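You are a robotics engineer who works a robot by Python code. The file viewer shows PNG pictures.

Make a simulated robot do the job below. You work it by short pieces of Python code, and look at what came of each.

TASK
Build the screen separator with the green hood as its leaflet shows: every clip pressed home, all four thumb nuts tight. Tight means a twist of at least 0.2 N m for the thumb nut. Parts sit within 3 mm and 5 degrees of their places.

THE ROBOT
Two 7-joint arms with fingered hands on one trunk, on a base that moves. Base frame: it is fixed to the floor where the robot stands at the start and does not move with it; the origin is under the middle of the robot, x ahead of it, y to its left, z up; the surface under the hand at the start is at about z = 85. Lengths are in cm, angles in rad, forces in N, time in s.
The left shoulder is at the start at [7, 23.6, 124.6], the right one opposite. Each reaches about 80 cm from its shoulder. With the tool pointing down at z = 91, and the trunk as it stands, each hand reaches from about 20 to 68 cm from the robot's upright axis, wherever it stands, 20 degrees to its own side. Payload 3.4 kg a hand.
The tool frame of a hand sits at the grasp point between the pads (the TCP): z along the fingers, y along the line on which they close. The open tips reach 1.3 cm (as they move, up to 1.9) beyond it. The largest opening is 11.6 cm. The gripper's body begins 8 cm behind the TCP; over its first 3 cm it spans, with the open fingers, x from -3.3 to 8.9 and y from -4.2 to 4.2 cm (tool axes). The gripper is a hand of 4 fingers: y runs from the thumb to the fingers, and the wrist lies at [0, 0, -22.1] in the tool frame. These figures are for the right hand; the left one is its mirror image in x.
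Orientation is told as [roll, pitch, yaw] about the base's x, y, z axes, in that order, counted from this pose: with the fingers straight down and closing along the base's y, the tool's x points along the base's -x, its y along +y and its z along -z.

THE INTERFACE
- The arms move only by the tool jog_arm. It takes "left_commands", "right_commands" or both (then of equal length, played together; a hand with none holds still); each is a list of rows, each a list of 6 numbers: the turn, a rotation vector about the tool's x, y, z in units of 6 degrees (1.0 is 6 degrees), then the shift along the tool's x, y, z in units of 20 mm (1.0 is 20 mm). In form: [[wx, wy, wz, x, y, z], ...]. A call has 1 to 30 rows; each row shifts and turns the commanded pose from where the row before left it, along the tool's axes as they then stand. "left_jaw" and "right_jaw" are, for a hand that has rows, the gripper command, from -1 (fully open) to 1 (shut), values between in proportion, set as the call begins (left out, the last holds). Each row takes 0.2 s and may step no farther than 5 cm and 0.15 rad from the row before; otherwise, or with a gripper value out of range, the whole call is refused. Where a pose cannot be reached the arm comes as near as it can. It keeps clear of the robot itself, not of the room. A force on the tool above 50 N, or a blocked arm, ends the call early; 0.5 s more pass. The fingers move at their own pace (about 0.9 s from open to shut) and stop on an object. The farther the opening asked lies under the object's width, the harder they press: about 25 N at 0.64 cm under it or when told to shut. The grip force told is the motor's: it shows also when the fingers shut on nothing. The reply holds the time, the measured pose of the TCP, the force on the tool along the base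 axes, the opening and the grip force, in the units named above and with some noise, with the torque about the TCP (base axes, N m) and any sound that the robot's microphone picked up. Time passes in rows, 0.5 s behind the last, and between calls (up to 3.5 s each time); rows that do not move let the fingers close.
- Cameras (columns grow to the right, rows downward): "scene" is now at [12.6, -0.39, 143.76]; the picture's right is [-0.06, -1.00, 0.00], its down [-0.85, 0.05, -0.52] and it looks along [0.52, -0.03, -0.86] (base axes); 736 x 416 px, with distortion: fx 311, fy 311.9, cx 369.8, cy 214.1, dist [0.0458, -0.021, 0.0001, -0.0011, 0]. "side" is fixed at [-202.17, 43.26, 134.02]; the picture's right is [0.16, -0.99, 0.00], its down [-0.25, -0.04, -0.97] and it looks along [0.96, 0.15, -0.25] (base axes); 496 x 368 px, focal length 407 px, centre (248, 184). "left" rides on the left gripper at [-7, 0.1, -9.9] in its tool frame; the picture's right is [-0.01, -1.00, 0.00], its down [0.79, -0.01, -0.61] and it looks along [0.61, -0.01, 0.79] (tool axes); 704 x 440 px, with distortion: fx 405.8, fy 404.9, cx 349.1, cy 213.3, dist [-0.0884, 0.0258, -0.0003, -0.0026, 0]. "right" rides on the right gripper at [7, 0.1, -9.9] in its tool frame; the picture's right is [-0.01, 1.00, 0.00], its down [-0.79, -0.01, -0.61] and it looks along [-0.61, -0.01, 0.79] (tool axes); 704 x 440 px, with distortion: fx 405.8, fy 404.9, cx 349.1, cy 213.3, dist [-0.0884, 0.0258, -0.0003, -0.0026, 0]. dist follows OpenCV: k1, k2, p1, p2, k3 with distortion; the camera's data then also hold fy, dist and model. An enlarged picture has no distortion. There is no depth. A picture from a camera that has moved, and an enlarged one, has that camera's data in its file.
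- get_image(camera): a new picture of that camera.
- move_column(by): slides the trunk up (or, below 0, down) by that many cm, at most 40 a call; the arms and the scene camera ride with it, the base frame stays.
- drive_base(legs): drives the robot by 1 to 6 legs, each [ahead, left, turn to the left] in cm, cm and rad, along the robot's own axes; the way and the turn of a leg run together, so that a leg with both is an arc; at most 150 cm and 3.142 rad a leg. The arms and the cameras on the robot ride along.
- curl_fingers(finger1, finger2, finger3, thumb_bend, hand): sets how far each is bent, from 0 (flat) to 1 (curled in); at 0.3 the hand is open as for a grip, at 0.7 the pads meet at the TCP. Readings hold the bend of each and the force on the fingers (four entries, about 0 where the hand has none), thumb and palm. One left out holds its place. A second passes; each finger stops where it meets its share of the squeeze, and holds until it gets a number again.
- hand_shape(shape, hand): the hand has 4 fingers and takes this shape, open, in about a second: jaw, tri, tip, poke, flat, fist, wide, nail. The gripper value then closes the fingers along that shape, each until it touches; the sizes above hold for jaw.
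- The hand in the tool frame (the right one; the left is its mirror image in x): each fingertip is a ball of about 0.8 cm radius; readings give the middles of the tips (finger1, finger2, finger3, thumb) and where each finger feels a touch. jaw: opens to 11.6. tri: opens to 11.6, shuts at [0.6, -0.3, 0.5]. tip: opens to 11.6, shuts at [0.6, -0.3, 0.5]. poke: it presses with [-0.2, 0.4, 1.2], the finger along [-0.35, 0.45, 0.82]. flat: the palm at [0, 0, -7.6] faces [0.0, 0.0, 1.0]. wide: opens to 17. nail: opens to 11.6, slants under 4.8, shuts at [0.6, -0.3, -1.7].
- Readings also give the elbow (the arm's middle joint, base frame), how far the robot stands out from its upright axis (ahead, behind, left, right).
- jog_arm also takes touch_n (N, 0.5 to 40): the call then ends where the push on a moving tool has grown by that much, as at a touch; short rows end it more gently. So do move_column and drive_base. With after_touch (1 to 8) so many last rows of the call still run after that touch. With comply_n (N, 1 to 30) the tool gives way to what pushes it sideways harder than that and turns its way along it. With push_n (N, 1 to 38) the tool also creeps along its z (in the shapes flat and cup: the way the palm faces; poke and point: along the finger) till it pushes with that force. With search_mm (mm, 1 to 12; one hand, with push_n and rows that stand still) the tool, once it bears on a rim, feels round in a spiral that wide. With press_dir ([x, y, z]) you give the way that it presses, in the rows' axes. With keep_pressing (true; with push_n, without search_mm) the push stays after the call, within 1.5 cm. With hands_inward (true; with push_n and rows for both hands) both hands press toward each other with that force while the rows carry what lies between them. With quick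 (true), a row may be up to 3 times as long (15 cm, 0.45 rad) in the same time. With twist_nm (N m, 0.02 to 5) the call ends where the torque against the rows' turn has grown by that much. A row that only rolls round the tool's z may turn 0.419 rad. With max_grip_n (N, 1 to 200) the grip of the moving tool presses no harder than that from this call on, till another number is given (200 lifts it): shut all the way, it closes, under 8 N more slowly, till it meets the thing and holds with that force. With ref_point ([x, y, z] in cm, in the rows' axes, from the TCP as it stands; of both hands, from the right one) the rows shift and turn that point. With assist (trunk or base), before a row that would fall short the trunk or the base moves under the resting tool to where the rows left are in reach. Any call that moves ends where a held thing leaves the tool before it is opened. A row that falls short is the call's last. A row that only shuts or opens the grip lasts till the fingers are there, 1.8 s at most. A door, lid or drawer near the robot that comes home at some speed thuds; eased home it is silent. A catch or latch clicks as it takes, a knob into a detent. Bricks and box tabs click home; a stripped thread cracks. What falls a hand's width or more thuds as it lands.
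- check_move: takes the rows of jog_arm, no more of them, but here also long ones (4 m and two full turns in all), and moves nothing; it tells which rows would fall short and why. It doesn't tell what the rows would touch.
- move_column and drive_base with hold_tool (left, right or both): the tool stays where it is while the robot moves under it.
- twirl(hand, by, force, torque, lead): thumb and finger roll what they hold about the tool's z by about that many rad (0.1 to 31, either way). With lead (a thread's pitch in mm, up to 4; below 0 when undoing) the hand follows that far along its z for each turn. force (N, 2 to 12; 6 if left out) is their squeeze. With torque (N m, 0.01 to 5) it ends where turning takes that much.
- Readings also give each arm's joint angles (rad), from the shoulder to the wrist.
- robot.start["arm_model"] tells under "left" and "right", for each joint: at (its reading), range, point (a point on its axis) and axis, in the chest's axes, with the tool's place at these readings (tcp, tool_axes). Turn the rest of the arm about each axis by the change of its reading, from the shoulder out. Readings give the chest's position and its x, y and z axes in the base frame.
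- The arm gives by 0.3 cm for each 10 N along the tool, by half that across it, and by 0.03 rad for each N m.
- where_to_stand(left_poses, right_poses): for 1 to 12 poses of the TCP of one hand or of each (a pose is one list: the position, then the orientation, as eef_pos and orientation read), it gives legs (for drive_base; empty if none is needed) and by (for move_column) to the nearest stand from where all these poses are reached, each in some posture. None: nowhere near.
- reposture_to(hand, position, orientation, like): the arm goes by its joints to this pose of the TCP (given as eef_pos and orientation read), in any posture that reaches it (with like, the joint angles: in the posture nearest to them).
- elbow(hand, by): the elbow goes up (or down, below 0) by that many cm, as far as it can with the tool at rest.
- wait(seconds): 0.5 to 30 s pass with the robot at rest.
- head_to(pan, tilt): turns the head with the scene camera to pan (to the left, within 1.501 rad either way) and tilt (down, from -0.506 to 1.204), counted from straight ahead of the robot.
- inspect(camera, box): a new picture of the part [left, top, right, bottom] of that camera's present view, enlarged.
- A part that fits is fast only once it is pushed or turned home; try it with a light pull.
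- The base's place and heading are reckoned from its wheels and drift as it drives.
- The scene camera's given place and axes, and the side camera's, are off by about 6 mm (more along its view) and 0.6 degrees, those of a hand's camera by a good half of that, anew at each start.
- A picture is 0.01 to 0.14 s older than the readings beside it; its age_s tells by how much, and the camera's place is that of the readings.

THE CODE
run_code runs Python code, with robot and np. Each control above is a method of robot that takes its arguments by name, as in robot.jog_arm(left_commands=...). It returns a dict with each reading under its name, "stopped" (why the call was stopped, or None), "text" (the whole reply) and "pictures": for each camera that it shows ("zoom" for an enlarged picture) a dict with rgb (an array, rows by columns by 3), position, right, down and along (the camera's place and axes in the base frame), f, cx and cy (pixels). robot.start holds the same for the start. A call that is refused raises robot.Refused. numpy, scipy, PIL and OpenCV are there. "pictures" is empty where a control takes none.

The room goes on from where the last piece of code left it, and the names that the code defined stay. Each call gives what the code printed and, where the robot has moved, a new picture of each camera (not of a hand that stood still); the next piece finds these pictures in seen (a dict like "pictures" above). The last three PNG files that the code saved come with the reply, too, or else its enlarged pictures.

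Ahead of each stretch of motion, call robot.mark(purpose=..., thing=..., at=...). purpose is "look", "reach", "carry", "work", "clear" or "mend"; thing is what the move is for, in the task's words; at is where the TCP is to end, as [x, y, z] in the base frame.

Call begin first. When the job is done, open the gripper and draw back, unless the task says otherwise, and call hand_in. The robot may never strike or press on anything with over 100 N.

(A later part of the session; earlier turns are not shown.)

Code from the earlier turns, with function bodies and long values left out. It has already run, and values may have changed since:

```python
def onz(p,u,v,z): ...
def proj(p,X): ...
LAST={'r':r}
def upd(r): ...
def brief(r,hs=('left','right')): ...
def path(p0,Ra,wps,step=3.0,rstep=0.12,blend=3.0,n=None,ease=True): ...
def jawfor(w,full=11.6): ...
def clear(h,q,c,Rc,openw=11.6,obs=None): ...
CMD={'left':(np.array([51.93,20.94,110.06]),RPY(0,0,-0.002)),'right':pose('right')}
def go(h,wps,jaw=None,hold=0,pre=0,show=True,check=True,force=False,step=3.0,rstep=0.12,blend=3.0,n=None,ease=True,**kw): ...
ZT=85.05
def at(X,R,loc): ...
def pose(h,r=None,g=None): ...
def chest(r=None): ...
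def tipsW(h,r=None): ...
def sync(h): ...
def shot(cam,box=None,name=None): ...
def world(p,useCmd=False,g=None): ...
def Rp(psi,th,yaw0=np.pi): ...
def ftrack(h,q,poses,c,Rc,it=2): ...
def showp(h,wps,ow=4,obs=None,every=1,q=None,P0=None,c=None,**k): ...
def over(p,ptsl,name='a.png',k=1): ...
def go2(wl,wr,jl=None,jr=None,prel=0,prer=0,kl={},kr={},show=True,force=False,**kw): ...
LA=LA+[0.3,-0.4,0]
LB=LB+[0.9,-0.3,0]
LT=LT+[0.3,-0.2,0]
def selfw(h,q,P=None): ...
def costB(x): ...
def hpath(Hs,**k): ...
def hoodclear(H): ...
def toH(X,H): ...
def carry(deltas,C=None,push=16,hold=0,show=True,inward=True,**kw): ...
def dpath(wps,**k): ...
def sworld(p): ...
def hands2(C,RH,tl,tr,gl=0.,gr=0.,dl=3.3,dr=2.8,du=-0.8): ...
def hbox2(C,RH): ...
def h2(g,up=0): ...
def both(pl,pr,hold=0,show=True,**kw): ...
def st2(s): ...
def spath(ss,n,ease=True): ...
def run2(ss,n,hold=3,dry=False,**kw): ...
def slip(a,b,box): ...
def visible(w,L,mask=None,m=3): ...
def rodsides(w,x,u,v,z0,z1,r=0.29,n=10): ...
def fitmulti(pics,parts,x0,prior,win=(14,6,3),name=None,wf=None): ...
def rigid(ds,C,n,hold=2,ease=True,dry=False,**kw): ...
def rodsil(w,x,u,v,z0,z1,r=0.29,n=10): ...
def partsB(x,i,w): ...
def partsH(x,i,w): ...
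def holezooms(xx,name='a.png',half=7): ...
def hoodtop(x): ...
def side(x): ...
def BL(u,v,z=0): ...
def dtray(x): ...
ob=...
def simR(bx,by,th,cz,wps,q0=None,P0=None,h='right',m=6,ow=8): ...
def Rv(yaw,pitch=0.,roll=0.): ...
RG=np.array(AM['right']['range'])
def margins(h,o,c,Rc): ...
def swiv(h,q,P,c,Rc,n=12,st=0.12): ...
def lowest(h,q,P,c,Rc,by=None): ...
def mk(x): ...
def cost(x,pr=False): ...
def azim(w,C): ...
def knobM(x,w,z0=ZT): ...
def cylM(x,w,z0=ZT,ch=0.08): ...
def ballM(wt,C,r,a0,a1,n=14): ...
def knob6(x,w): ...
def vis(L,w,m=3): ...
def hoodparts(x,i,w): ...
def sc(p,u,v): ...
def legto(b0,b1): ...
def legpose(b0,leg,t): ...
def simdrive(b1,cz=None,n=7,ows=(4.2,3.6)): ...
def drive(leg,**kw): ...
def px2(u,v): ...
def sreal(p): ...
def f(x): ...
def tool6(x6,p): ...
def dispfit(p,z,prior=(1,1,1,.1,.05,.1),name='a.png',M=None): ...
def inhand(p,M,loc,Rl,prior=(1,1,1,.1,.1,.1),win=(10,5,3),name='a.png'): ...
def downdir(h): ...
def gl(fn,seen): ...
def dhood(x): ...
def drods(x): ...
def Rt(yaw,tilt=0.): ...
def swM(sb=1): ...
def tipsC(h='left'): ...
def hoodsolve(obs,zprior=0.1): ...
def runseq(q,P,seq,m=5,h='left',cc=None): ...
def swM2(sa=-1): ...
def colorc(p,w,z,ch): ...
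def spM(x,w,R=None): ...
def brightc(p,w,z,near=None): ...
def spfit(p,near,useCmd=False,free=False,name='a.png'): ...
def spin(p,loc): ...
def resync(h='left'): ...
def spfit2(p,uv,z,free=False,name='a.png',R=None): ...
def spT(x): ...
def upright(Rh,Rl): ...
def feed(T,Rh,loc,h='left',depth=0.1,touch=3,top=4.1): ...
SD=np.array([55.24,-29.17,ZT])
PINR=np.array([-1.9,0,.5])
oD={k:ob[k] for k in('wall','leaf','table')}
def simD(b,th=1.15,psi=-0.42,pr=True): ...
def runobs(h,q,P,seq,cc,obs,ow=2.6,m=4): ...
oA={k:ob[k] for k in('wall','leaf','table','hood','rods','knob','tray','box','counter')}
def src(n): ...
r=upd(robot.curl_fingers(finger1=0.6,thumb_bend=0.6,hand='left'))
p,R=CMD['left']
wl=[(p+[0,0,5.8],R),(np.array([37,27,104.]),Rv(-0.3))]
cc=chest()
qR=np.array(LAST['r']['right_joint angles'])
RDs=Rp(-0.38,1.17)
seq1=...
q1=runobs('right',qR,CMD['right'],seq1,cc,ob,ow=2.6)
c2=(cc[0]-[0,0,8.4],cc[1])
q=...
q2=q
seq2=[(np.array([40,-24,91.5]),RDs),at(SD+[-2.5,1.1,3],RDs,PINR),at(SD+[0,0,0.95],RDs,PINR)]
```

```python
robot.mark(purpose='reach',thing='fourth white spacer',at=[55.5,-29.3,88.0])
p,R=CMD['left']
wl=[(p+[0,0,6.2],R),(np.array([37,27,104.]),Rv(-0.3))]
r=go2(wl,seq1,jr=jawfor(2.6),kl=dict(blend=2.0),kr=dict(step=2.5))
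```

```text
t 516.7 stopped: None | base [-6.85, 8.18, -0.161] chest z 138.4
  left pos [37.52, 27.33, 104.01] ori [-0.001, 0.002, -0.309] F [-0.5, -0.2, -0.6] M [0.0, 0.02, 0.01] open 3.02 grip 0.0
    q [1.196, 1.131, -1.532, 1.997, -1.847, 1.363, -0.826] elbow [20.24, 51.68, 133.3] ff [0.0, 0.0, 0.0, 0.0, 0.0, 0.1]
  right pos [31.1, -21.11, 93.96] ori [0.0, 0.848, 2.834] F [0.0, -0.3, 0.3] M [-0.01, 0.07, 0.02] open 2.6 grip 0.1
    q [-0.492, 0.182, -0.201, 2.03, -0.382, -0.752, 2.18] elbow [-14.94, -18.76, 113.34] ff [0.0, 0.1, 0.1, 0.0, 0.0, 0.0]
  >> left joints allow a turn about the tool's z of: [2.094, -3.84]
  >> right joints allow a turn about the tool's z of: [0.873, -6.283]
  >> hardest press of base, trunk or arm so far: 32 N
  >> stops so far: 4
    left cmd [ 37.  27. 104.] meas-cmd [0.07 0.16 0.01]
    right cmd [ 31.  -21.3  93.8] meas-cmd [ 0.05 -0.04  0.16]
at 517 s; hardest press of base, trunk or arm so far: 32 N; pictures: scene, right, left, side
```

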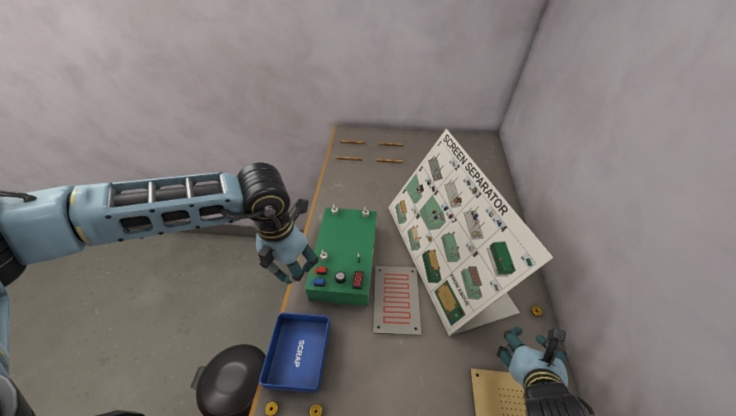

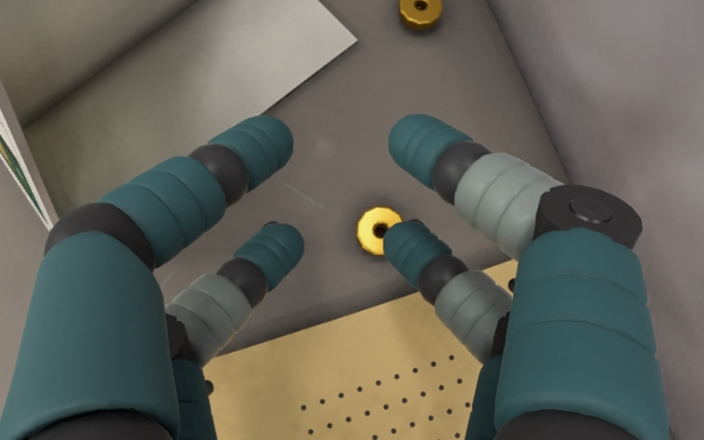

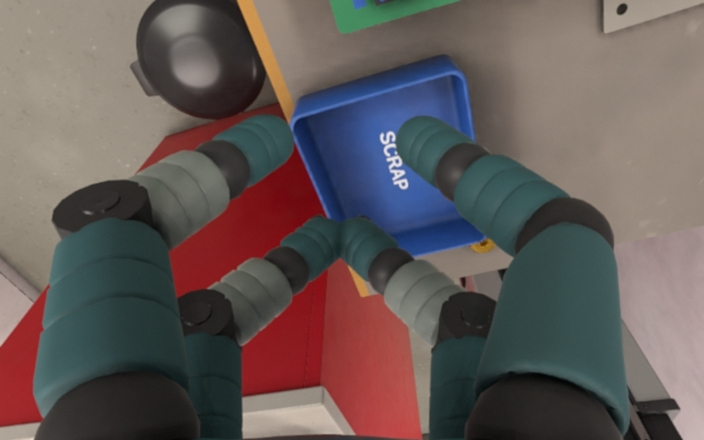

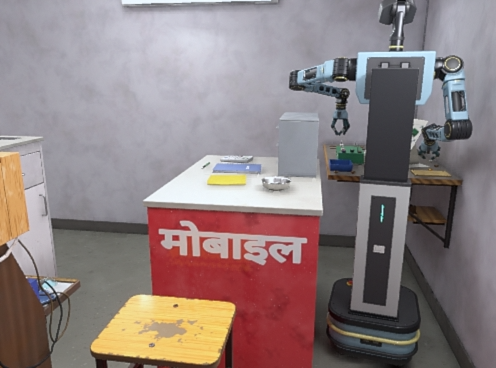

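```python
pR0=shot('right')
r=upd(robot.move_column(by=-8.4,hold_tool='right'))
brief(r)
for h in CMD: sync(h)
print(CMD['left'][0],CMD['right'][0],pose('right')[0])
```

```text
t 518.7 stopped: None | base [-6.85, 8.18, -0.161] chest z 130.12
  left pos [37.71, 27.4, 95.58] ori [-0.001, 0.002, -0.309] F [-0.6, -0.9, 0.1] M [0.0, -0.01, -0.01] open 3.02 grip 0.0
    q [1.19, 1.131, -1.532, 1.995, -1.848, 1.361, -0.826] elbow [20.39, 51.46, 124.94] ff [0.0, 0.0, 0.1, 0.0, 0.0, 0.1]
  right pos [31.08, -21.11, 94.01] ori [0.002, 0.848, 2.836] F [-0.3, 0.6, 0.0] M [-0.01, 0.0, -0.03] open 2.6 grip 0.0
    q [-0.492, 0.223, -0.197, 2.306, -0.288, -1.014, 2.089] elbow [-14.81, -19.75, 105.02] ff [0.0, 0.0, 0.0, 0.1, 0.0, 0.0]
  >> hardest press of base, trunk or arm so far: 32 N
  >> stops so far: 4
[37.18 27.04 95.64] [ 30.99 -21.35  93.89] [ 31.03 -21.34  94.01]
at 519 s; hardest press of base, trunk or arm so far: 32 N; pictures: scene, left, side
```

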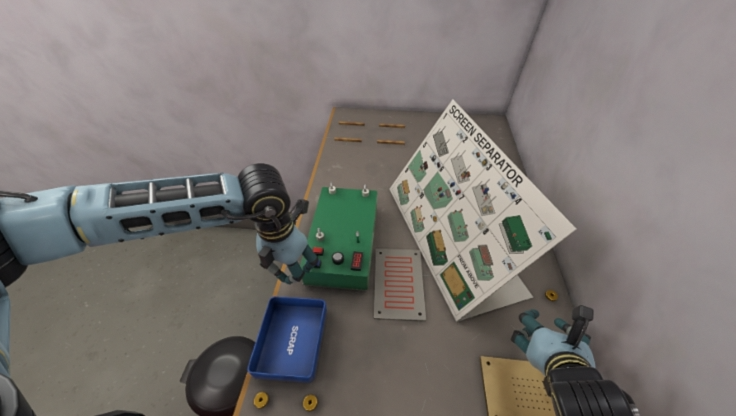

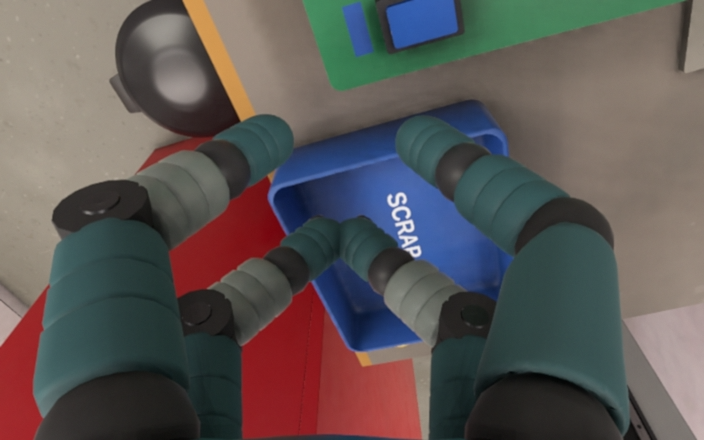

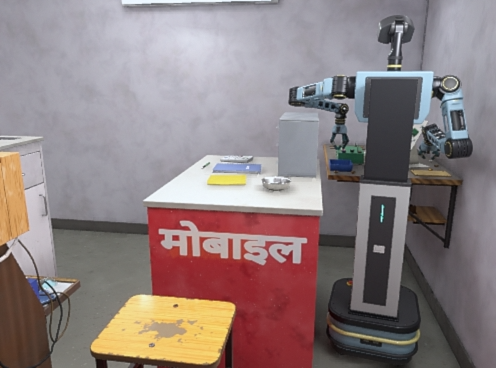

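```python
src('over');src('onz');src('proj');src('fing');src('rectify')
p=shot('right');w=world(p)
print(onz(w,420,8,ZT+0.7),onz(w,379,230,ZT+0.7))
print('wall',onz(w,495,20,ZT),onz(w,560,160,ZT),'foot',onz(w,357,40,ZT+0.2))
L=[np.linspace([25,-33.5,ZT],[70,-33.5,ZT],40),np.linspace(LA,LA+(LT-LA)*0.3,20),np.linspace(LA,LB,30)]
over(p,[proj(w,l) for l in L],'a.png')
ps=shot('scene');ws=sworld(ps)
over(ps,[proj(ws,l) for l in [L[0],np.linspace(LA,LT,20),L[2],np.linspace(LT,LT+LB-LA,20)]],'b.png')
print(LA,LB,LT)
```

```text
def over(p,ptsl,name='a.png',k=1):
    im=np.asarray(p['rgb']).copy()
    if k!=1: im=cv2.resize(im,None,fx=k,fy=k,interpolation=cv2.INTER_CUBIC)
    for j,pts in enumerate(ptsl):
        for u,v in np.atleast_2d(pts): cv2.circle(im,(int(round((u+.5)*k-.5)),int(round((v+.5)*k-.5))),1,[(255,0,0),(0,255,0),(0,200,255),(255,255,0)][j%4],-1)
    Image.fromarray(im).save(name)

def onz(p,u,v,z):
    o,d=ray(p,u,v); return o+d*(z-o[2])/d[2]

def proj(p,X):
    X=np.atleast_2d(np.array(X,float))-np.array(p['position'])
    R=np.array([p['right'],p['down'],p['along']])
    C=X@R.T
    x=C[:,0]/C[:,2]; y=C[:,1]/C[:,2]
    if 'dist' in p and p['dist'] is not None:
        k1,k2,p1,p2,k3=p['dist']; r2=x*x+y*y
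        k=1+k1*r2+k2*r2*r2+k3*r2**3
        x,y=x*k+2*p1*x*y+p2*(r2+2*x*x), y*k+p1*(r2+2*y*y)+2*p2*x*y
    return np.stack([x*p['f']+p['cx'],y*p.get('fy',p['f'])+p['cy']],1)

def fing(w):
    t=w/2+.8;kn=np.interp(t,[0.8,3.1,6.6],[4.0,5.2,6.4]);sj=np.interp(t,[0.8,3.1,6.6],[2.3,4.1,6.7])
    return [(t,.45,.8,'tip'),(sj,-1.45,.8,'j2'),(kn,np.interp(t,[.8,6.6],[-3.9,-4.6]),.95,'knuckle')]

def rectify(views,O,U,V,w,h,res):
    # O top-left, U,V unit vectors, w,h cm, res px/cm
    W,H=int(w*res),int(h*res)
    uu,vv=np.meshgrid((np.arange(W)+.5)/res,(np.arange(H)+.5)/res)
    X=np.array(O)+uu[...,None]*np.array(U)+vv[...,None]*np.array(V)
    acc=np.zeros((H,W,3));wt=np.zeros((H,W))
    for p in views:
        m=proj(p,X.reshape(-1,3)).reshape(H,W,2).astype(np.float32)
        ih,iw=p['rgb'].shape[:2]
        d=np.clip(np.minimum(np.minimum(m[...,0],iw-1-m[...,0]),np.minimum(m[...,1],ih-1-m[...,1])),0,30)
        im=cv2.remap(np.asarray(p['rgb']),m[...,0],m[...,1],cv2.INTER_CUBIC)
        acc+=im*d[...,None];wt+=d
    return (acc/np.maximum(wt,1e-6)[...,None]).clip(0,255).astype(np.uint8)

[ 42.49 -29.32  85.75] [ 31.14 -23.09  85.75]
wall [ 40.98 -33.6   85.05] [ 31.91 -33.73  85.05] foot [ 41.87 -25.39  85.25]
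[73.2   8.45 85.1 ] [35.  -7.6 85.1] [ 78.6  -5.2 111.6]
at 519 s; hardest press of base, trunk or arm so far: 32 N; pictures: a.png, b.png
```

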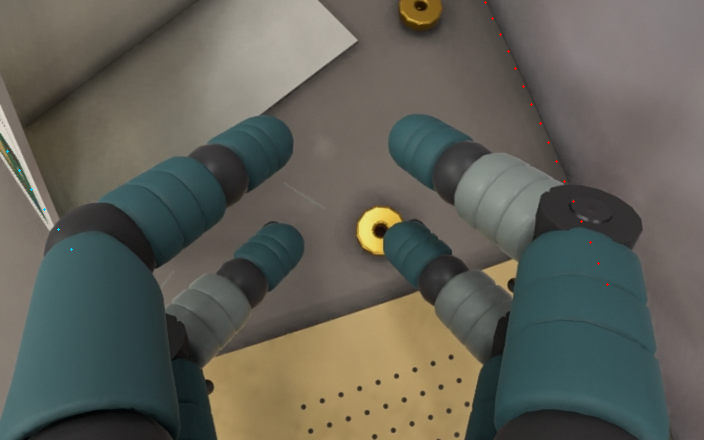

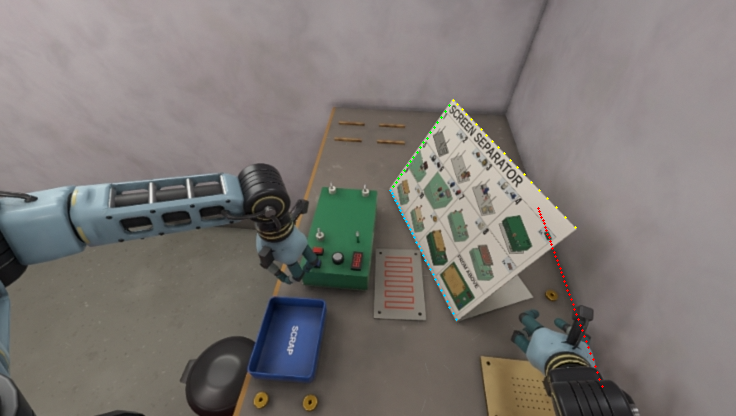

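```python
wp=[(np.array([40,-24,91.5]),RDs),(np.array([49.5,-26.9,90.3]),RDs)]
showp('right',wp,ow=2.6,obs=oD,step=2.5)
r=go('right',wp,step=2.5,hold=1)
pD=shot('right')
```

```text
0 [ 32.2 -21.7  93.6] [-0.46  0.21 -0.2   2.24 -0.33 -0.96  2.11] el [-14. -20. 105.] self 5.4 wall:6.8elb leaf:4.9knu table:6.0tip
1 [ 34.3 -22.3  93. ] [-0.42  0.17 -0.2   2.15 -0.41 -0.85  2.16] el [-13. -19. 104.] self 6.1 wall:6.6knu leaf:3.6knu table:5.3tip
2 [ 36.4 -22.9  92.5] [-0.37  0.13 -0.19  2.05 -0.5  -0.74  2.22] el [-12. -18. 104.] self 6.9 wall:6.1knu leaf:3.1knu table:4.7tip
3 [ 38.5 -23.6  91.9] [-0.32  0.08 -0.17  1.94 -0.6  -0.64  2.28] el [-10. -17. 103.] self 6.3 wall:5.6knu leaf:3.6knu table:4.2tip
4 [ 40.6 -24.2  91.5] [-0.25  0.04 -0.15  1.84 -0.67 -0.57  2.32] el [ -9. -17. 103.] self 6.1 wall:5.1knu leaf:3.5cam table:3.7tip
5 [ 42.8 -24.9  91.1] [-0.18  0.03 -0.13  1.75 -0.69 -0.53  2.34] el [ -6. -17. 103.] self 6.0 wall:4.5knu leaf:3.1cam table:3.4tip
6 [ 45.  -25.5  90.9] [-0.1   0.03 -0.13  1.66 -0.68 -0.52  2.34] el [ -4. -17. 103.] self 6.1 wall:3.8knu leaf:3.4cam table:3.1tip
7 [ 47.1 -26.2  90.6] [-0.02  0.03 -0.12  1.57 -0.67 -0.51  2.34] el [ -2. -17. 103.] self 6.1 wall:3.1knu leaf:3.1fla table:2.8tip
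8 [ 48.7 -26.7  90.4] [ 0.04  0.03 -0.11  1.49 -0.67 -0.49  2.35] el [ -0. -18. 103.] self 5.9 wall:2.6knu leaf:2.9fla table:2.6tip
9 [ 49.5 -26.9  90.3] [ 0.07  0.03 -0.11  1.46 -0.67 -0.48  2.35] el [  0. -18. 103.] self 5.8 wall:2.4knu leaf:2.6wri table:2.5tip
t 521.8 stopped: None | base [-6.85, 8.18, -0.161] chest z 129.83
  right pos [49.6, -26.7, 90.2] ori [-0.009, 1.165, 2.748] F [0.9, 0.7, 0.4] M [0.04, -0.01, -0.01] open 2.6 grip 0.0
    q [0.063, 0.028, -0.11, 1.482, -0.646, -0.492, 2.33] elbow [0.58, -17.43, 102.51] ff [0.1, 0.0, 0.0, 0.0, 0.0, 0.1]
  >> right joints allow a turn about the tool's z of: [0.698, -6.283]
  >> hardest press of base, trunk or arm so far: 32 N
  >> stops so far: 4
    cmd [ 49.5 -26.9  90.3] meas-cmd [ 0.1   0.13 -0.1 ] [0.29 0.19 0.17]
at 522 s; hardest press of base, trunk or arm so far: 32 N; pictures: scene, right, side
```

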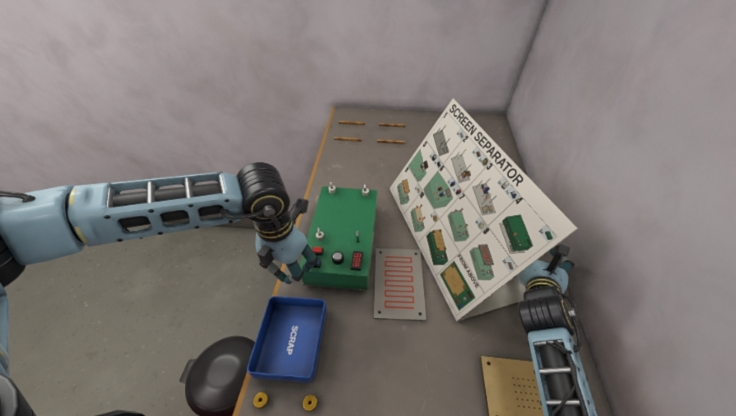

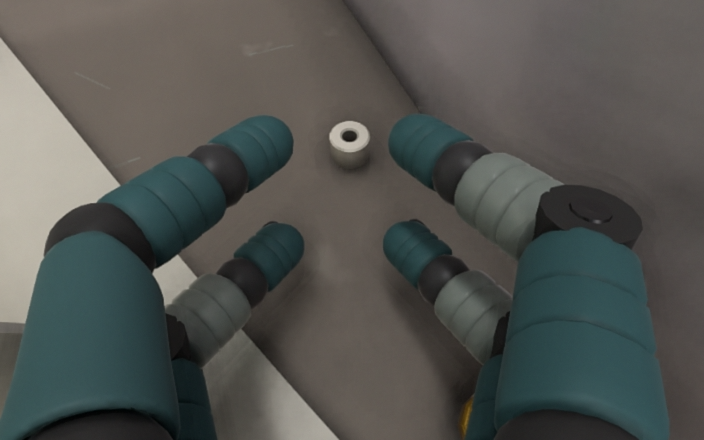

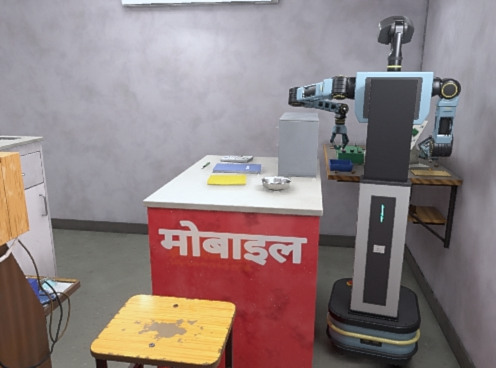

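```python
pz=shot('right',[290,90,410,190]);
wz=world(pz,useCmd=True);w=world(pD,useCmd=True)
c0=onz(w,349.5,136,ZT+1.32);print(c0,'meas',onz(world(pD),349.5,136,ZT+1.32))
uv=proj(wz,c0)[0]
print(spfit2(pz,uv,ZT,name='a.png'))
print('wall',onz(w,343,0,ZT),onz(w,380,55,ZT),onz(w,415,108,ZT))
ps=shot('scene',[470,200,630,380],'b.png')
print(LAST['r']['right_fingertips'],LAST['r']['right_bend'])
```

```text
[ 55.02 -29.34  86.37] meas [ 55.01 -29.14  86.37]
(array([ 54.83, -29.27,  85.36,  -0.  ,   0.  ]), 0.3, array([-2.28,  0.22,  7.3 ]))
wall [ 66.84 -33.66  85.05] [ 61.   -33.62  85.05] [ 56.55 -33.59  85.05]
[[1.85, 2.13, 0.53], [-1.98, 1.99, 0.55], [-1.93, -2.1, 0.38], [1.95, -2.08, 0.46]] [0.61, 0.61, 0.61, 0.61]
at 522 s; hardest press of base, trunk or arm so far: 32 N; pictures: a.png, b.png
```

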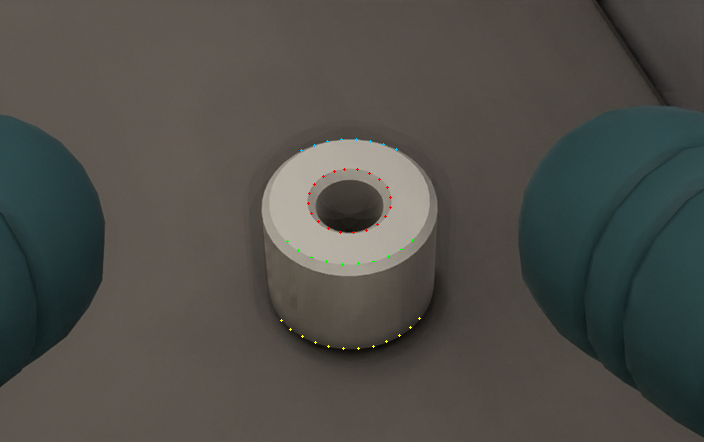

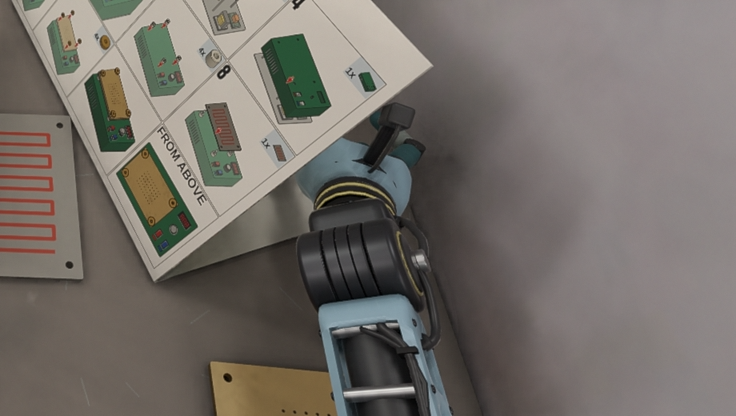

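```python
SDc=np.array([54.93,-29.31,85.2])
wp=[at(SDc+[-1.9,0.76,2.0],RDs,PINR)]
showp('right',wp+[at(SDc+[0,0,0.95],RDs,PINR)],ow=2.4,obs=oD,step=1.5)
r=go('right',wp,jaw=jawfor(2.45),n=6,hold=1,touch_n=4)
pD2=shot('right');w=world(pD2,useCmd=True)
uv=proj(w,SDc+[0,0,1.32])[0];print(uv)
pz=shot('right',[int(uv[0]-70),int(uv[1]-45),int(uv[0]+70),int(uv[1]+65)]);wz=world(pz,useCmd=True)
print(spfit2(pz,proj(wz,SDc+[0,0,1.32])[0],85.2,name='a.png'))
print(r['right_fingertips'])
```

```text
0 [ 50.2 -27.2  90.1] [ 0.1   0.03 -0.1   1.43 -0.66 -0.47  2.34] el [  1. -18. 103.] self 5.7 wall:2.1knu leaf:2.2wri table:2.3tip
1 [ 51.4 -27.8  89.7] [ 0.15  0.03 -0.09  1.35 -0.67 -0.45  2.35] el [  3. -18. 103.] self 5.4 wall:1.6knu leaf:1.7wri table:1.9tip
2 [ 52.7 -28.3  89.2] [ 0.2   0.02 -0.08  1.27 -0.69 -0.42  2.37] el [  4. -18. 104.] self 5.3 wall:1.0knu leaf:1.4wri table:1.4tip
3 [ 53.9 -28.9  88.8] [ 0.26  0.01 -0.06  1.18 -0.72 -0.38  2.39] el [  5. -18. 104.] self 5.2 wall:0.5knu leaf:1.4wri table:1.0tip
4 [ 54.8 -29.2  88.3] [ 0.31  0.   -0.04  1.1  -0.76 -0.35  2.42] el [  7. -18. 105.] self 5.2 wall:0.1knu leaf:1.6wri table:0.5tip
5 [ 55.2 -29.4  88.1] [ 0.33 -0.01 -0.02  1.06 -0.79 -0.33  2.43] el [  7. -18. 105.] self 5.2 wall:-0.1knu leaf:1.8wri table:0.3tip
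t 524.1 stopped: None | base [-6.85, 8.18, -0.161] chest z 129.82
  right pos [53.46, -28.44, 89.08] ori [-0.008, 1.167, 2.748] F [0.4, -0.3, -0.9] M [-0.05, 0.05, 0.01] open 2.49 grip 0.0
    q [0.22, 0.023, -0.082, 1.253, -0.681, -0.415, 2.372] elbow [4.35, -18.0, 103.64] ff [0.1, 0.0, 0.1, 0.0, 0.1, 0.1]
  >> right joints allow a turn about the tool's z of: [0.873, -6.283]
  >> hardest press of base, trunk or arm so far: 32 N
  >> stops so far: 4
    cmd [ 53.29 -28.65  89.14] meas-cmd [ 0.18  0.17 -0.06] [0.23 0.09 0.12]
[343.61 202.23]
(array([ 54.89, -29.35,  85.24,  -0.  ,  -0.  ]), 0.27, array([-2.91,  0.05,  3.13]))
[[1.85, 2.13, 0.53], [-1.98, 1.99, 0.55], [-1.92, -2.08, 0.45], [1.97, -2.09, 0.47]]
at 524 s; hardest press of base, trunk or arm so far: 32 N; pictures: scene, right, side, a.png
```

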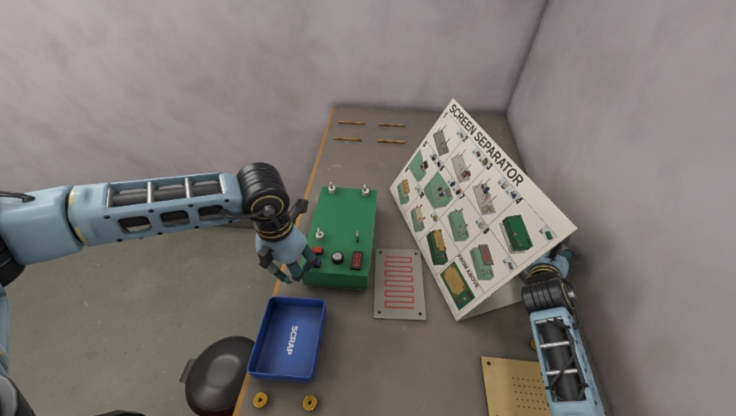

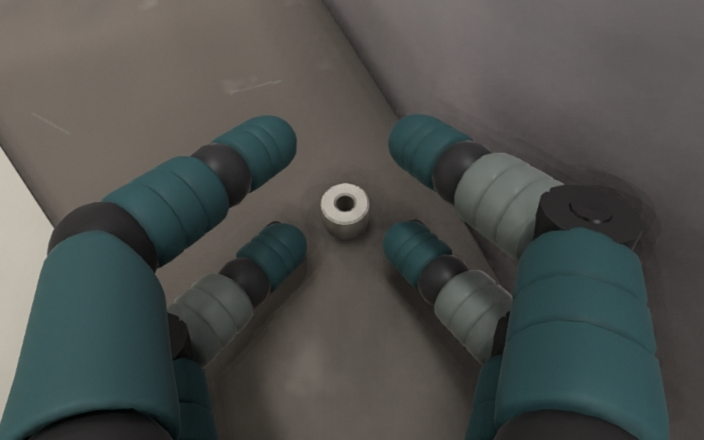

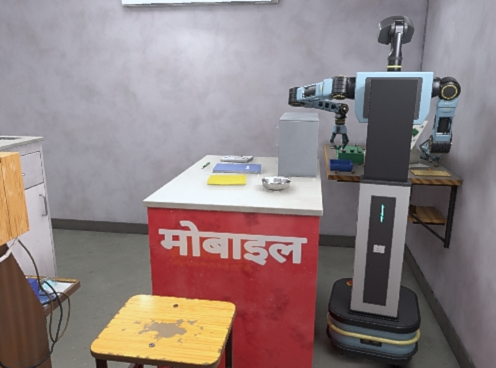

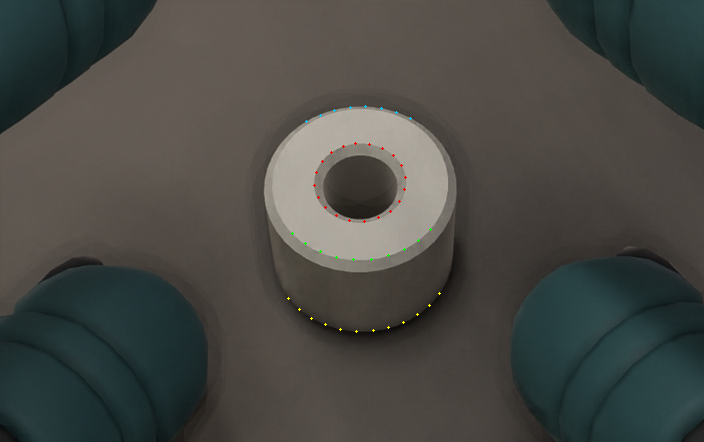

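```python
SDc=np.array([54.89,-29.35,85.22]);PR=np.array([-1.95,-0.04,0.5])
r=go('right',[at(SDc+[0,0,0.88],RDs,PR)],n=6,hold=1,touch_n=3.5)
pz=shot('right',[275,170,415,290]);wz=world(pz,useCmd=True)
print(spfit2(pz,proj(wz,SDc+[0,0,1.32])[0],85.2,name='a.png'))
print(tipsW('right'))
```

```text
t 525.9 stopped: None | base [-6.85, 8.19, -0.161] chest z 129.82
  right pos [55.15, -29.51, 87.98] ori [-0.008, 1.167, 2.748] F [-0.5, 0.5, 0.2] M [-0.03, 0.0, -0.05] open 2.49 grip 0.0
    q [0.311, 0.0, -0.031, 1.093, -0.757, -0.339, 2.416] elbow [6.73, -17.85, 104.6] ff [0.6, 0.0, 0.0, 0.0, 0.1, 0.0]
  >> right_touch: [[1.98, 5.45, -3.5], -, -, -]
  >> right joints allow a turn about the tool's z of: [1.047, -6.283]
  >> hardest press of base, trunk or arm so far: 32 N
  >> stops so far: 4
    cmd [ 55.15 -29.5   88.09] meas-cmd [ 0.02 -0.04 -0.11] [0.23 0.09 0.12]
(array([ 54.9 , -29.29,  85.32,   0.  ,  -0.  ]), 1.01, array([-2.67, -0.1 ,  0.79]))
[[ 55.43 -31.8   89.59]
 [ 54.19 -31.28  85.94]
 [ 55.63 -27.47  86.04]
 [ 57.06 -28.04  89.61]]
at 526 s; hardest press of base, trunk or arm so far: 32 N; pictures: scene, right, side, a.png
```

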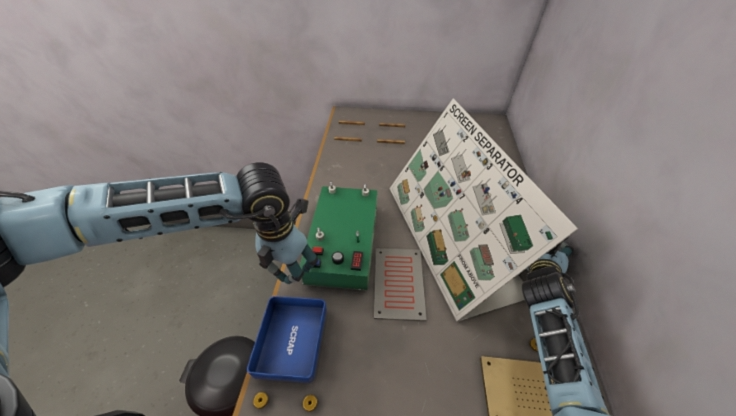

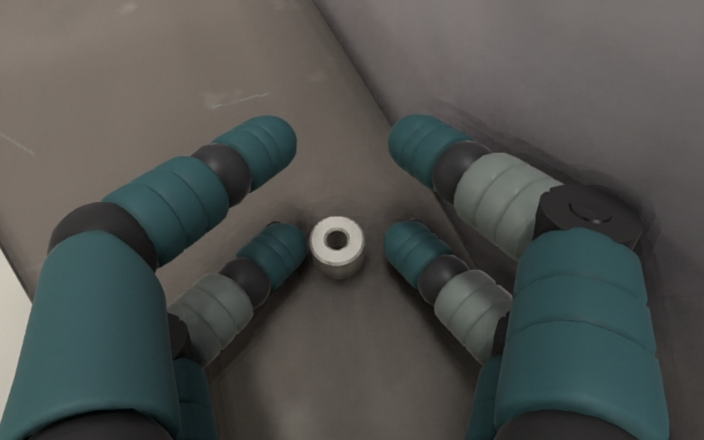

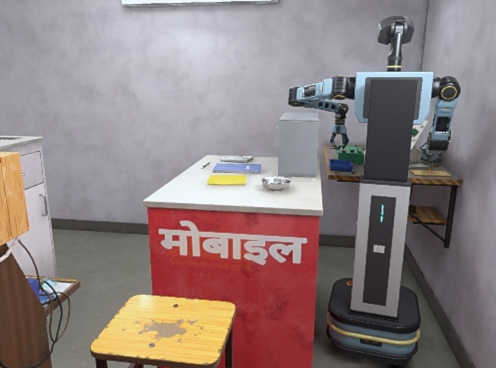

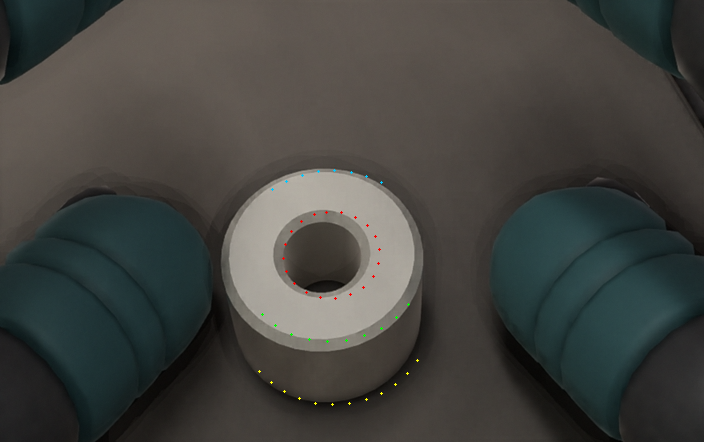

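```python
p,R=CMD['right']
r=go('right',[(p-0.17*R[:,1],R)],n=1,hold=5,jaw=1.0,max_grip_n=10)
print(r['right_fingertips'],r['right_bend'])
pz=shot('right',[275,170,415,290],'a.png')
```

```text
t 527.7 stopped: None | base [-6.85, 8.18, -0.161] chest z 129.82
  right pos [55.4, -29.23, 88.14] ori [-0.009, 1.165, 2.748] F [0.7, -0.6, 0.5] M [-0.01, 0.0, -0.03] open 0.22 grip 10.1
    q [0.314, -0.005, -0.031, 1.089, -0.763, -0.339, 2.416] elbow [6.95, -17.65, 104.69] ff [0.0, 9.5, 9.5, 0.1, 0.0, 0.1]
  >> left_mean force: [-0.03, 0.07, 0.14]
  >> right_mean force: [0.19, 0.14, 0.21]
  >> right_touch: [-, [-1.87, 0.87, 0.55], [-1.93, -0.91, 0.4], -]
  >> right joints allow a turn about the tool's z of: [0.873, -6.283]
  >> hardest press of base, trunk or arm so far: 32 N
  >> stops so far: 4
    cmd [ 55.22 -29.34  88.09] meas-cmd [0.2  0.09 0.05] [0.29 0.19 0.17]
[[1.88, 0.53, 0.49], [-1.87, 1.34, 0.4], [-1.9, -1.47, 0.55], [1.91, -0.53, 0.4]] [0.71, 0.67, 0.66, 0.7]
at 528 s; hardest press of base, trunk or arm so far: 32 N; pictures: scene, right, side, a.png
```

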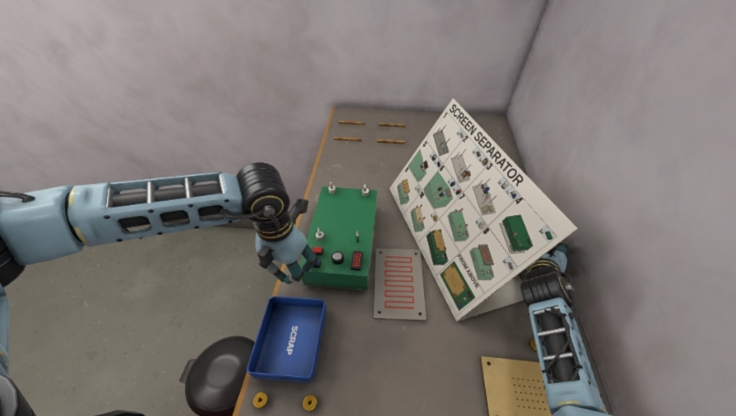

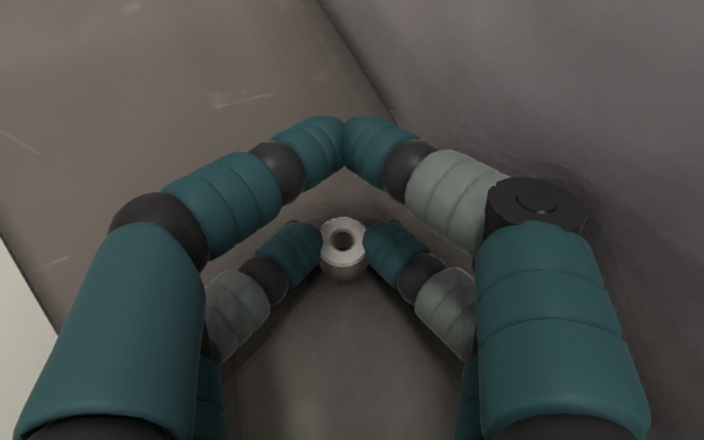

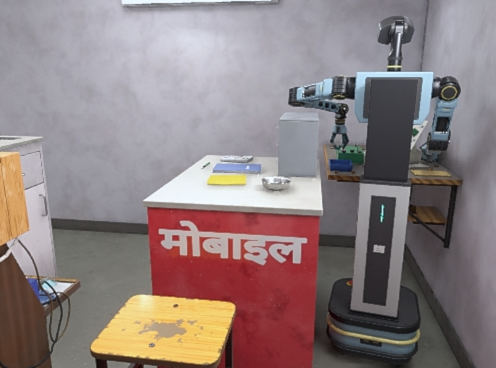

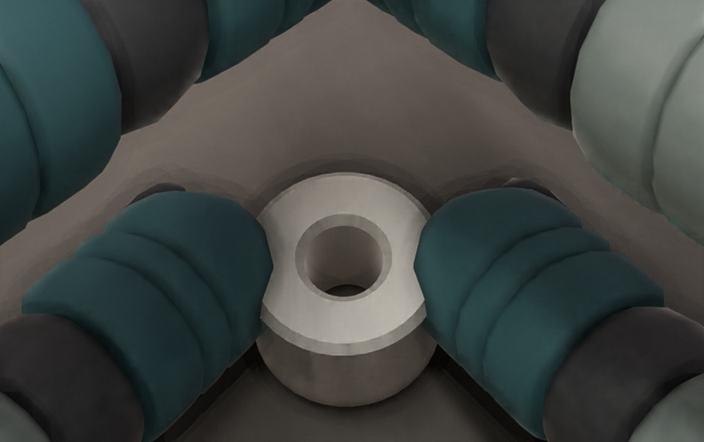

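```python
cc=chest();qR=np.array(LAST['r']['right_joint angles']);print(cc[0])
NR=np.array([48.27,15.01,92.2])
LOCD=CMD['right'][1].T@(np.array([54.92,-29.26,85.2])-CMD['right'][0]);print(LOCD)
def trial(psi,th=1.17,q=qR,via=None,dz=0):
    Rr=Rp(psi,th)
    seq=[at([53,-28.3,86.8],RDs,LOCD),(np.array([40,-24,91.5]),RDs),(np.array([31.5,-20,94.]),Rp(-0.22,1.13)),(np.array([31,-6,98.]),Rp(psi*0.35,1.13)),at(NR+[-3*np.cos(psi),-3*np.sin(psi),6],Rr,LOCD),at(NR+[0,0,4.2],Rr,LOCD),at(NR+[0,0,0.3],Rr,LOCD)]
    print('psi',psi);return runobs('right',q,CMD['right'],seq,cc,ob,ow=1.2),seq
for psi in(0.3,0.6,0.9,1.15): trial(psi)
```

```text
[ -7.14   7.83 129.82]
[-2.78  0.04  0.85]
psi 0.3
    0 [ 0.23  0.02 -0.08  1.26 -0.67 -0.42  2.35] [  5. -18. 104.] [11.7  1.2 19.1] lim 0.4 j6 0.35 wall:0.5knu leaf:1.0wri bench:0.1tip table:0.7tip
    1 [-0.29  0.01 -0.13  1.87 -0.7  -0.53  2.32] [ -9. -16. 103.] [7.9 1.2 8.6] lim 0.41 j6 0.48 wall:2.3knu leaf:2.4wri bench:1.7tip gold:4.9blo nutA:4.5blo table:2.4tip
    2 [-0.62  0.18 -0.19  2.22 -0.57 -0.54  2.24] [-18. -19. 106.] [6.3 1.9 8.7] lim 0.3 j6 0.54 leaf:3.2knu bench:3.7tip nutA:4.9tip table:4.4tip
    3 [-0.55  0.25 -0.52  2.32 -0.52 -0.66  2.06] [-17. -20. 106.] [ 1.9  4.2 11.5] lim 0.19 j6 0.56 leaf:3.6tip
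    4 [ 0.08 -0.26 -0.74  1.61 -0.52 -0.73  1.98] [  1.  -8. 104.] [ 3.  -4.   8.2] lim 0.14 j6 0.73 rods:3.6tip
    5 [ 0.17 -0.31 -0.7   1.43 -0.54 -0.64  2.02] [  4.  -8. 105.] [ 4.3 -4.8 11.8] lim 0.09 j6 0.64 hood:4.5tip rods:0.9tip knob:4.1j2
    6 [ 0.16 -0.32 -0.67  1.31 -0.63 -0.52  2.1 ] [  3.  -7. 105.] [ 5.2 -4.9 13. ] lim 0.08 j6 0.52 hood:0.6tip rods:0.1tip knob:0.6knu
psi 0.6
    0 [ 0.23  0.02 -0.08  1.26 -0.67 -0.42  2.35] [  5. -18. 104.] [11.7  1.2 19.1] lim 0.4 j6 0.35 wall:0.5knu leaf:1.0wri bench:0.1tip table:0.7tip
    1 [-0.29  0.01 -0.13  1.87 -0.7  -0.53  2.32] [ -9. -16. 103.] [7.9 1.2 8.6] lim 0.41 j6 0.48 wall:2.3knu leaf:2.4wri bench:1.7tip gold:4.9blo nutA:4.5blo table:2.4tip
    2 [-0.62  0.18 -0.19  2.22 -0.57 -0.54  2.24] [-18. -19. 106.] [6.3 1.9 8.7] lim 0.3 j6 0.54 leaf:3.2knu bench:3.7tip nutA:4.9tip table:4.4tip
    3 [-0.49  0.4  -0.51  2.33 -0.36 -0.64  2.04] [-16. -24. 106.] [ 2.5  4.8 12.5] lim 0.18 j6 0.56 wall:2.7elb leaf:3.6tip
    4 [ 0.34  0.06 -0.86  1.66  0.09 -0.67  1.8 ] [  7. -18. 105.] [ 4.   1.1 15.8] lim 0.29 j6 0.67 wall:3.6elb rods:3.6tip
    5 [ 0.4  -0.02 -0.87  1.47  0.09 -0.59  1.8 ] [  8. -16. 105.] [ 7.9 -0.1 20.6] lim 0.38 j6 0.59 hood:4.5tip rods:0.9tip knob:4.1j2
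    6 [ 0.38 -0.03 -0.87  1.35  0.06 -0.46  1.8 ] [  8. -15. 105.] [ 8.9 -0.4 20.3] lim 0.37 j6 0.46 hood:0.6tip rods:0.1tip knob:1.1knu
psi 0.9
    0 [ 0.23  0.02 -0.08  1.26 -0.67 -0.42  2.35] [  5. -18. 104.] [11.7  1.2 19.1] lim 0.4 j6 0.35 wall:0.5knu leaf:1.0wri bench:0.1tip table:0.7tip
    1 [-0.29  0.01 -0.13  1.87 -0.7  -0.53  2.32] [ -9. -16. 103.] [7.9 1.2 8.6] lim 0.41 j6 0.48 wall:2.3knu leaf:2.4wri bench:1.7tip gold:4.9blo nutA:4.5blo table:2.4tip
    2 [-0.62  0.18 -0.19  2.22 -0.57 -0.54  2.24] [-18. -19. 106.] [6.3 1.9 8.7] lim 0.3 j6 0.54 leaf:3.2knu bench:3.7tip nutA:4.9tip table:4.4tip
    3 [-0.43  0.55 -0.51  2.34 -0.21 -0.6   2.04] [-14. -28. 107.] [ 3.8  5.5 13.5] lim 0.18 j6 0.55 wall:-1.3elb leaf:3.6tip
    4 [ 0.72  0.32 -1.15  1.55  0.8  -0.44  1.54] [ 13. -25. 110.] [ 6.2  6.2 21.9] lim 0.3 j6 0.44 wall:-1.9elb rods:3.6tip
    5 [ 0.76  0.21 -1.2   1.37  0.85 -0.37  1.48] [ 15. -23. 111.] [13.4  4.9 29.8] lim 0.61 j6 0.37 wall:2.3elb hood:4.5tip rods:0.9tip knob:4.4j2
    6 [ 0.77  0.18 -1.28  1.25  0.96 -0.25  1.4 ] [ 15. -22. 111.] [13.7  4.6 29.5] lim 0.58 j6 0.25 wall:4.6elb hood:0.6tip rods:0.1tip knob:1.9j2
psi 1.15
    0 [ 0.23  0.02 -0.08  1.26 -0.67 -0.42  2.35] [  5. -18. 104.] [11.7  1.2 19.1] lim 0.4 j6 0.35 wall:0.5knu leaf:1.0wri bench:0.1tip table:0.7tip
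    1 [-0.29  0.01 -0.13  1.87 -0.7  -0.53  2.32] [ -9. -16. 103.] [7.9 1.2 8.6] lim 0.41 j6 0.48 wall:2.3knu leaf:2.4wri bench:1.7tip gold:4.9blo nutA:4.5blo table:2.4tip
    2 [-0.62  0.18 -0.19  2.22 -0.57 -0.54  2.24] [-18. -19. 106.] [6.3 1.9 8.7] lim 0.3 j6 0.54 leaf:3.2knu bench:3.7tip nutA:4.9tip table:4.4tip
    3 [-0.37  0.67 -0.52  2.33 -0.09 -0.56  2.03] [-12. -31. 108.] [ 5.2  5.9 14.3] lim 0.18 j6 0.54 wall:-4.3elb leaf:3.6tip
    4 [ 1.    0.37 -1.42  1.36  1.93 -0.36  0.61] [ 15. -28. 114.] [ 8.4  8.  26.4] lim 0.32 j6 0.33 wall:-5.9elb rods:3.9tip
    5 [ 0.98  0.21 -1.39  1.18  1.95 -0.39  0.54] [ 18. -23. 115.] [17.   6.2 32.8] lim 0.62 j6 0.37 wall:1.2elb hood:4.5tip rods:0.9tip knob:4.6tip
    6 [ 0.87  0.14 -1.3   1.04  2.01 -0.44  0.33] [ 17. -21. 113.] [16.   4.7 30.8] lim 0.54 j6 0.4 wall:4.4elb hood:0.6tip rods:0.1tip knob:2.7j2
at 528 s; hardest press of base, trunk or arm so far: 32 N; pictures: none, as the robot has not moved
```

```python
def simp(h,wps,ow=2,obs=None,q=None,P0=None,c=None,every=2,**k):
    cc,Rc=c or chest();q=np.array(LAST['r'][h+'_joint angles']) if q is None else q;P0=P0 or CMD[h]
    ps=path(*P0,wps,**k);o=ftrack(h,q,ps,cc,Rc,it=3)
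    for i,((p,R),(q,el,wr,e)) in enumerate(zip(ps,o)):
        if i%every==0 or i==len(ps)-1:
            cl=clear(h,q,cc,Rc,ow,obs or ob)
            print(i,np.round(p,1),q,'el',np.round(el),np.round(selfw(h,q),1),'lim',round(min((q-RG[:,0]).min(),(RG[:,1]-q).min()),2),' '.join(f"{k}:{v[0]}{v[1][:3]}" for k,v in cl.items() if v[0]<4.5))
    return o[-1][0],ps[-1]
RNR=Rp(0.7,1.17)
w1=[at([53.2,-28.4,86.7],RDs,LOCD),(np.array([40,-24,91.7]),RDs),(np.array([31.5,-19.5,94.5]),Rp(-0.22,1.13)),(np.array([31,-6,98.5]),Rp(0.1,1.13)),(np.array([38,4,100.5]),Rp(0.38,1.15)),at(NR+[-1.2,-1.0,5.6],Rp(0.66,1.17),LOCD)]
q,P=simp('right',w1,ow=1.2,step=3.0)
simp('right',[at(NR+[0,0,4.2],RNR,LOCD),at(NR+[0,0,0.3],RNR,LOCD)],ow=1.2,q=q,P0=P)
# left hand distance
print(CMD['left'][0],P[0])
```

```text
0 [ 54.  -28.8  89. ] [ 0.26  0.01 -0.06  1.19 -0.71 -0.39  2.38] el [  5. -18. 104.] [12.2  1.4 19.8] lim 0.41 wall:0.9knu leaf:1.2wri bench:0.6tip table:1.2tip
2 [ 48.7 -26.9  90.3] [ 0.04  0.03 -0.1   1.51 -0.64 -0.49  2.32] el [ -0. -18. 103.] [ 9.7  1.6 15.1] lim 0.43 wall:2.7knu leaf:3.1fla bench:1.9tip table:2.6tip
4 [ 43.1 -25.   91.2] [-0.17  0.02 -0.12  1.75 -0.67 -0.53  2.31] el [ -6. -17. 102.] [ 8.4  1.5 10.8] lim 0.42 leaf:3.1cam bench:2.8tip table:3.4tip
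6 [ 37.8 -22.8  92.4] [-0.38  0.06 -0.16  1.98 -0.65 -0.55  2.28] el [-12. -16. 103.] [7.7 2.  8.7] lim 0.46 leaf:3.1knu bench:4.0tip
8 [ 33.  -20.   94.1] [-0.56  0.15 -0.2   2.18 -0.58 -0.57  2.24] el [-17. -18. 105.] [ 6.3  3.4 10.1] lim 0.33 leaf:4.2j2
10 [ 31.3 -15.3  95.8] [-0.62  0.2  -0.3   2.28 -0.56 -0.59  2.18] el [-18. -19. 106.] [ 4.1  4.1 11.3] lim 0.23 leaf:3.4tip
12 [31.1 -9.6 97.4] [-0.59  0.24 -0.43  2.32 -0.54 -0.64  2.1 ] el [-18. -20. 106.] [ 2.4  4.5 11.9] lim 0.19 
14 [32.3 -4.2 98.8] [-0.47  0.25 -0.56  2.3  -0.46 -0.7   2.02] el [-15. -20. 105.] [ 2.1  4.5 12.1] lim 0.21 
16 [35.6  0.6 99.8] [-0.25  0.23 -0.65  2.2  -0.31 -0.76  1.93] el [ -9. -20. 103.] [ 3.  4. 13.] lim 0.31 
18 [ 39.1   5.2 100.5] [-0.04  0.19 -0.72  2.05 -0.15 -0.77  1.86] el [ -4. -20. 103.] [ 4.7  3.3 14.9] lim 0.46 
20 [ 43.1   9.6 100.6] [ 0.17  0.13 -0.78  1.84  0.02 -0.72  1.79] el [  2. -19. 103.] [ 6.1  2.2 17.9] lim 0.53 
22 [ 46.6  13.5 100.7] [ 0.36  0.07 -0.84  1.62  0.19 -0.65  1.71] el [  7. -18. 105.] [ 8.1  1.2 21.1] lim 0.47 rods:3.0tip
23 [ 47.3  14.2 100.7] [ 0.4   0.05 -0.86  1.57  0.23 -0.63  1.69] el [  8. -18. 105.] [ 8.6  1.1 21.7] lim 0.46 rods:2.5tip
0 [48.  14.8 99.8] [ 0.44  0.05 -0.88  1.51  0.28 -0.58  1.67] el [  9. -18. 106.] [ 9.3  1.1 22.4] lim 0.45 rods:1.4tip
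2 [48.5 15.2 96.2] [ 0.45  0.03 -0.92  1.36  0.33 -0.45  1.63] el [  9. -17. 106.] [10.1  0.9 22.6] lim 0.43 hood:1.4tip rods:0.1tip knob:1.8j2
3 [48.5 15.2 95.4] [ 0.45  0.03 -0.92  1.33  0.33 -0.43  1.62] el [  9. -17. 106.] [10.1  0.8 22.5] lim 0.43 hood:0.6tip rods:0.1tip knob:1.5j2
[37.18 27.04 95.64] [ 47.29  14.23 100.69]
at 528 s; hardest press of base, trunk or arm so far: 32 N; pictures: none, as the robot has not moved
```

```python
robot.mark(purpose='carry',thing='fourth white spacer',at=[48.5,15.2,95.4])
r=go('right',w1,step=2.8,hold=1)
print(r['right_fingertips'])
pN=shot('right');pz=shot('right',[275,170,415,290],'a.png')
```

```text
t 533.4 stopped: None | base [-6.85, 8.18, -0.161] chest z 129.88
  right pos [47.48, 14.22, 100.89] ori [0.004, 1.176, -2.495] F [-0.3, 0.1, -0.6] M [0.0, -0.02, -0.02] open 0.22 grip 9.7
    q [0.372, 0.049, -0.848, 1.602, 0.201, -0.637, 1.691] elbow [7.83, -17.2, 105.04] ff [0.0, 9.6, 9.5, 0.0, 0.1, 0.0]
  >> right_touch: [-, [-1.84, 0.83, 0.37], [-1.89, -0.94, 0.39], -]
  >> right joints allow a turn about the tool's z of: [0.698, -6.283]
  >> hardest press of base, trunk or arm so far: 32 N
  >> stops so far: 4
    cmd [ 47.29  14.23 100.69] meas-cmd [-0.15 -0.1   0.2 ] [ 0.14 -0.33 -0.5 ]
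[[1.88, 0.53, 0.49], [-1.87, 1.34, 0.4], [-1.9, -1.47, 0.55], [1.91, -0.53, 0.4]]
at 533 s; hardest press of base, trunk or arm so far: 32 N; pictures: scene, right, side, a.png
```

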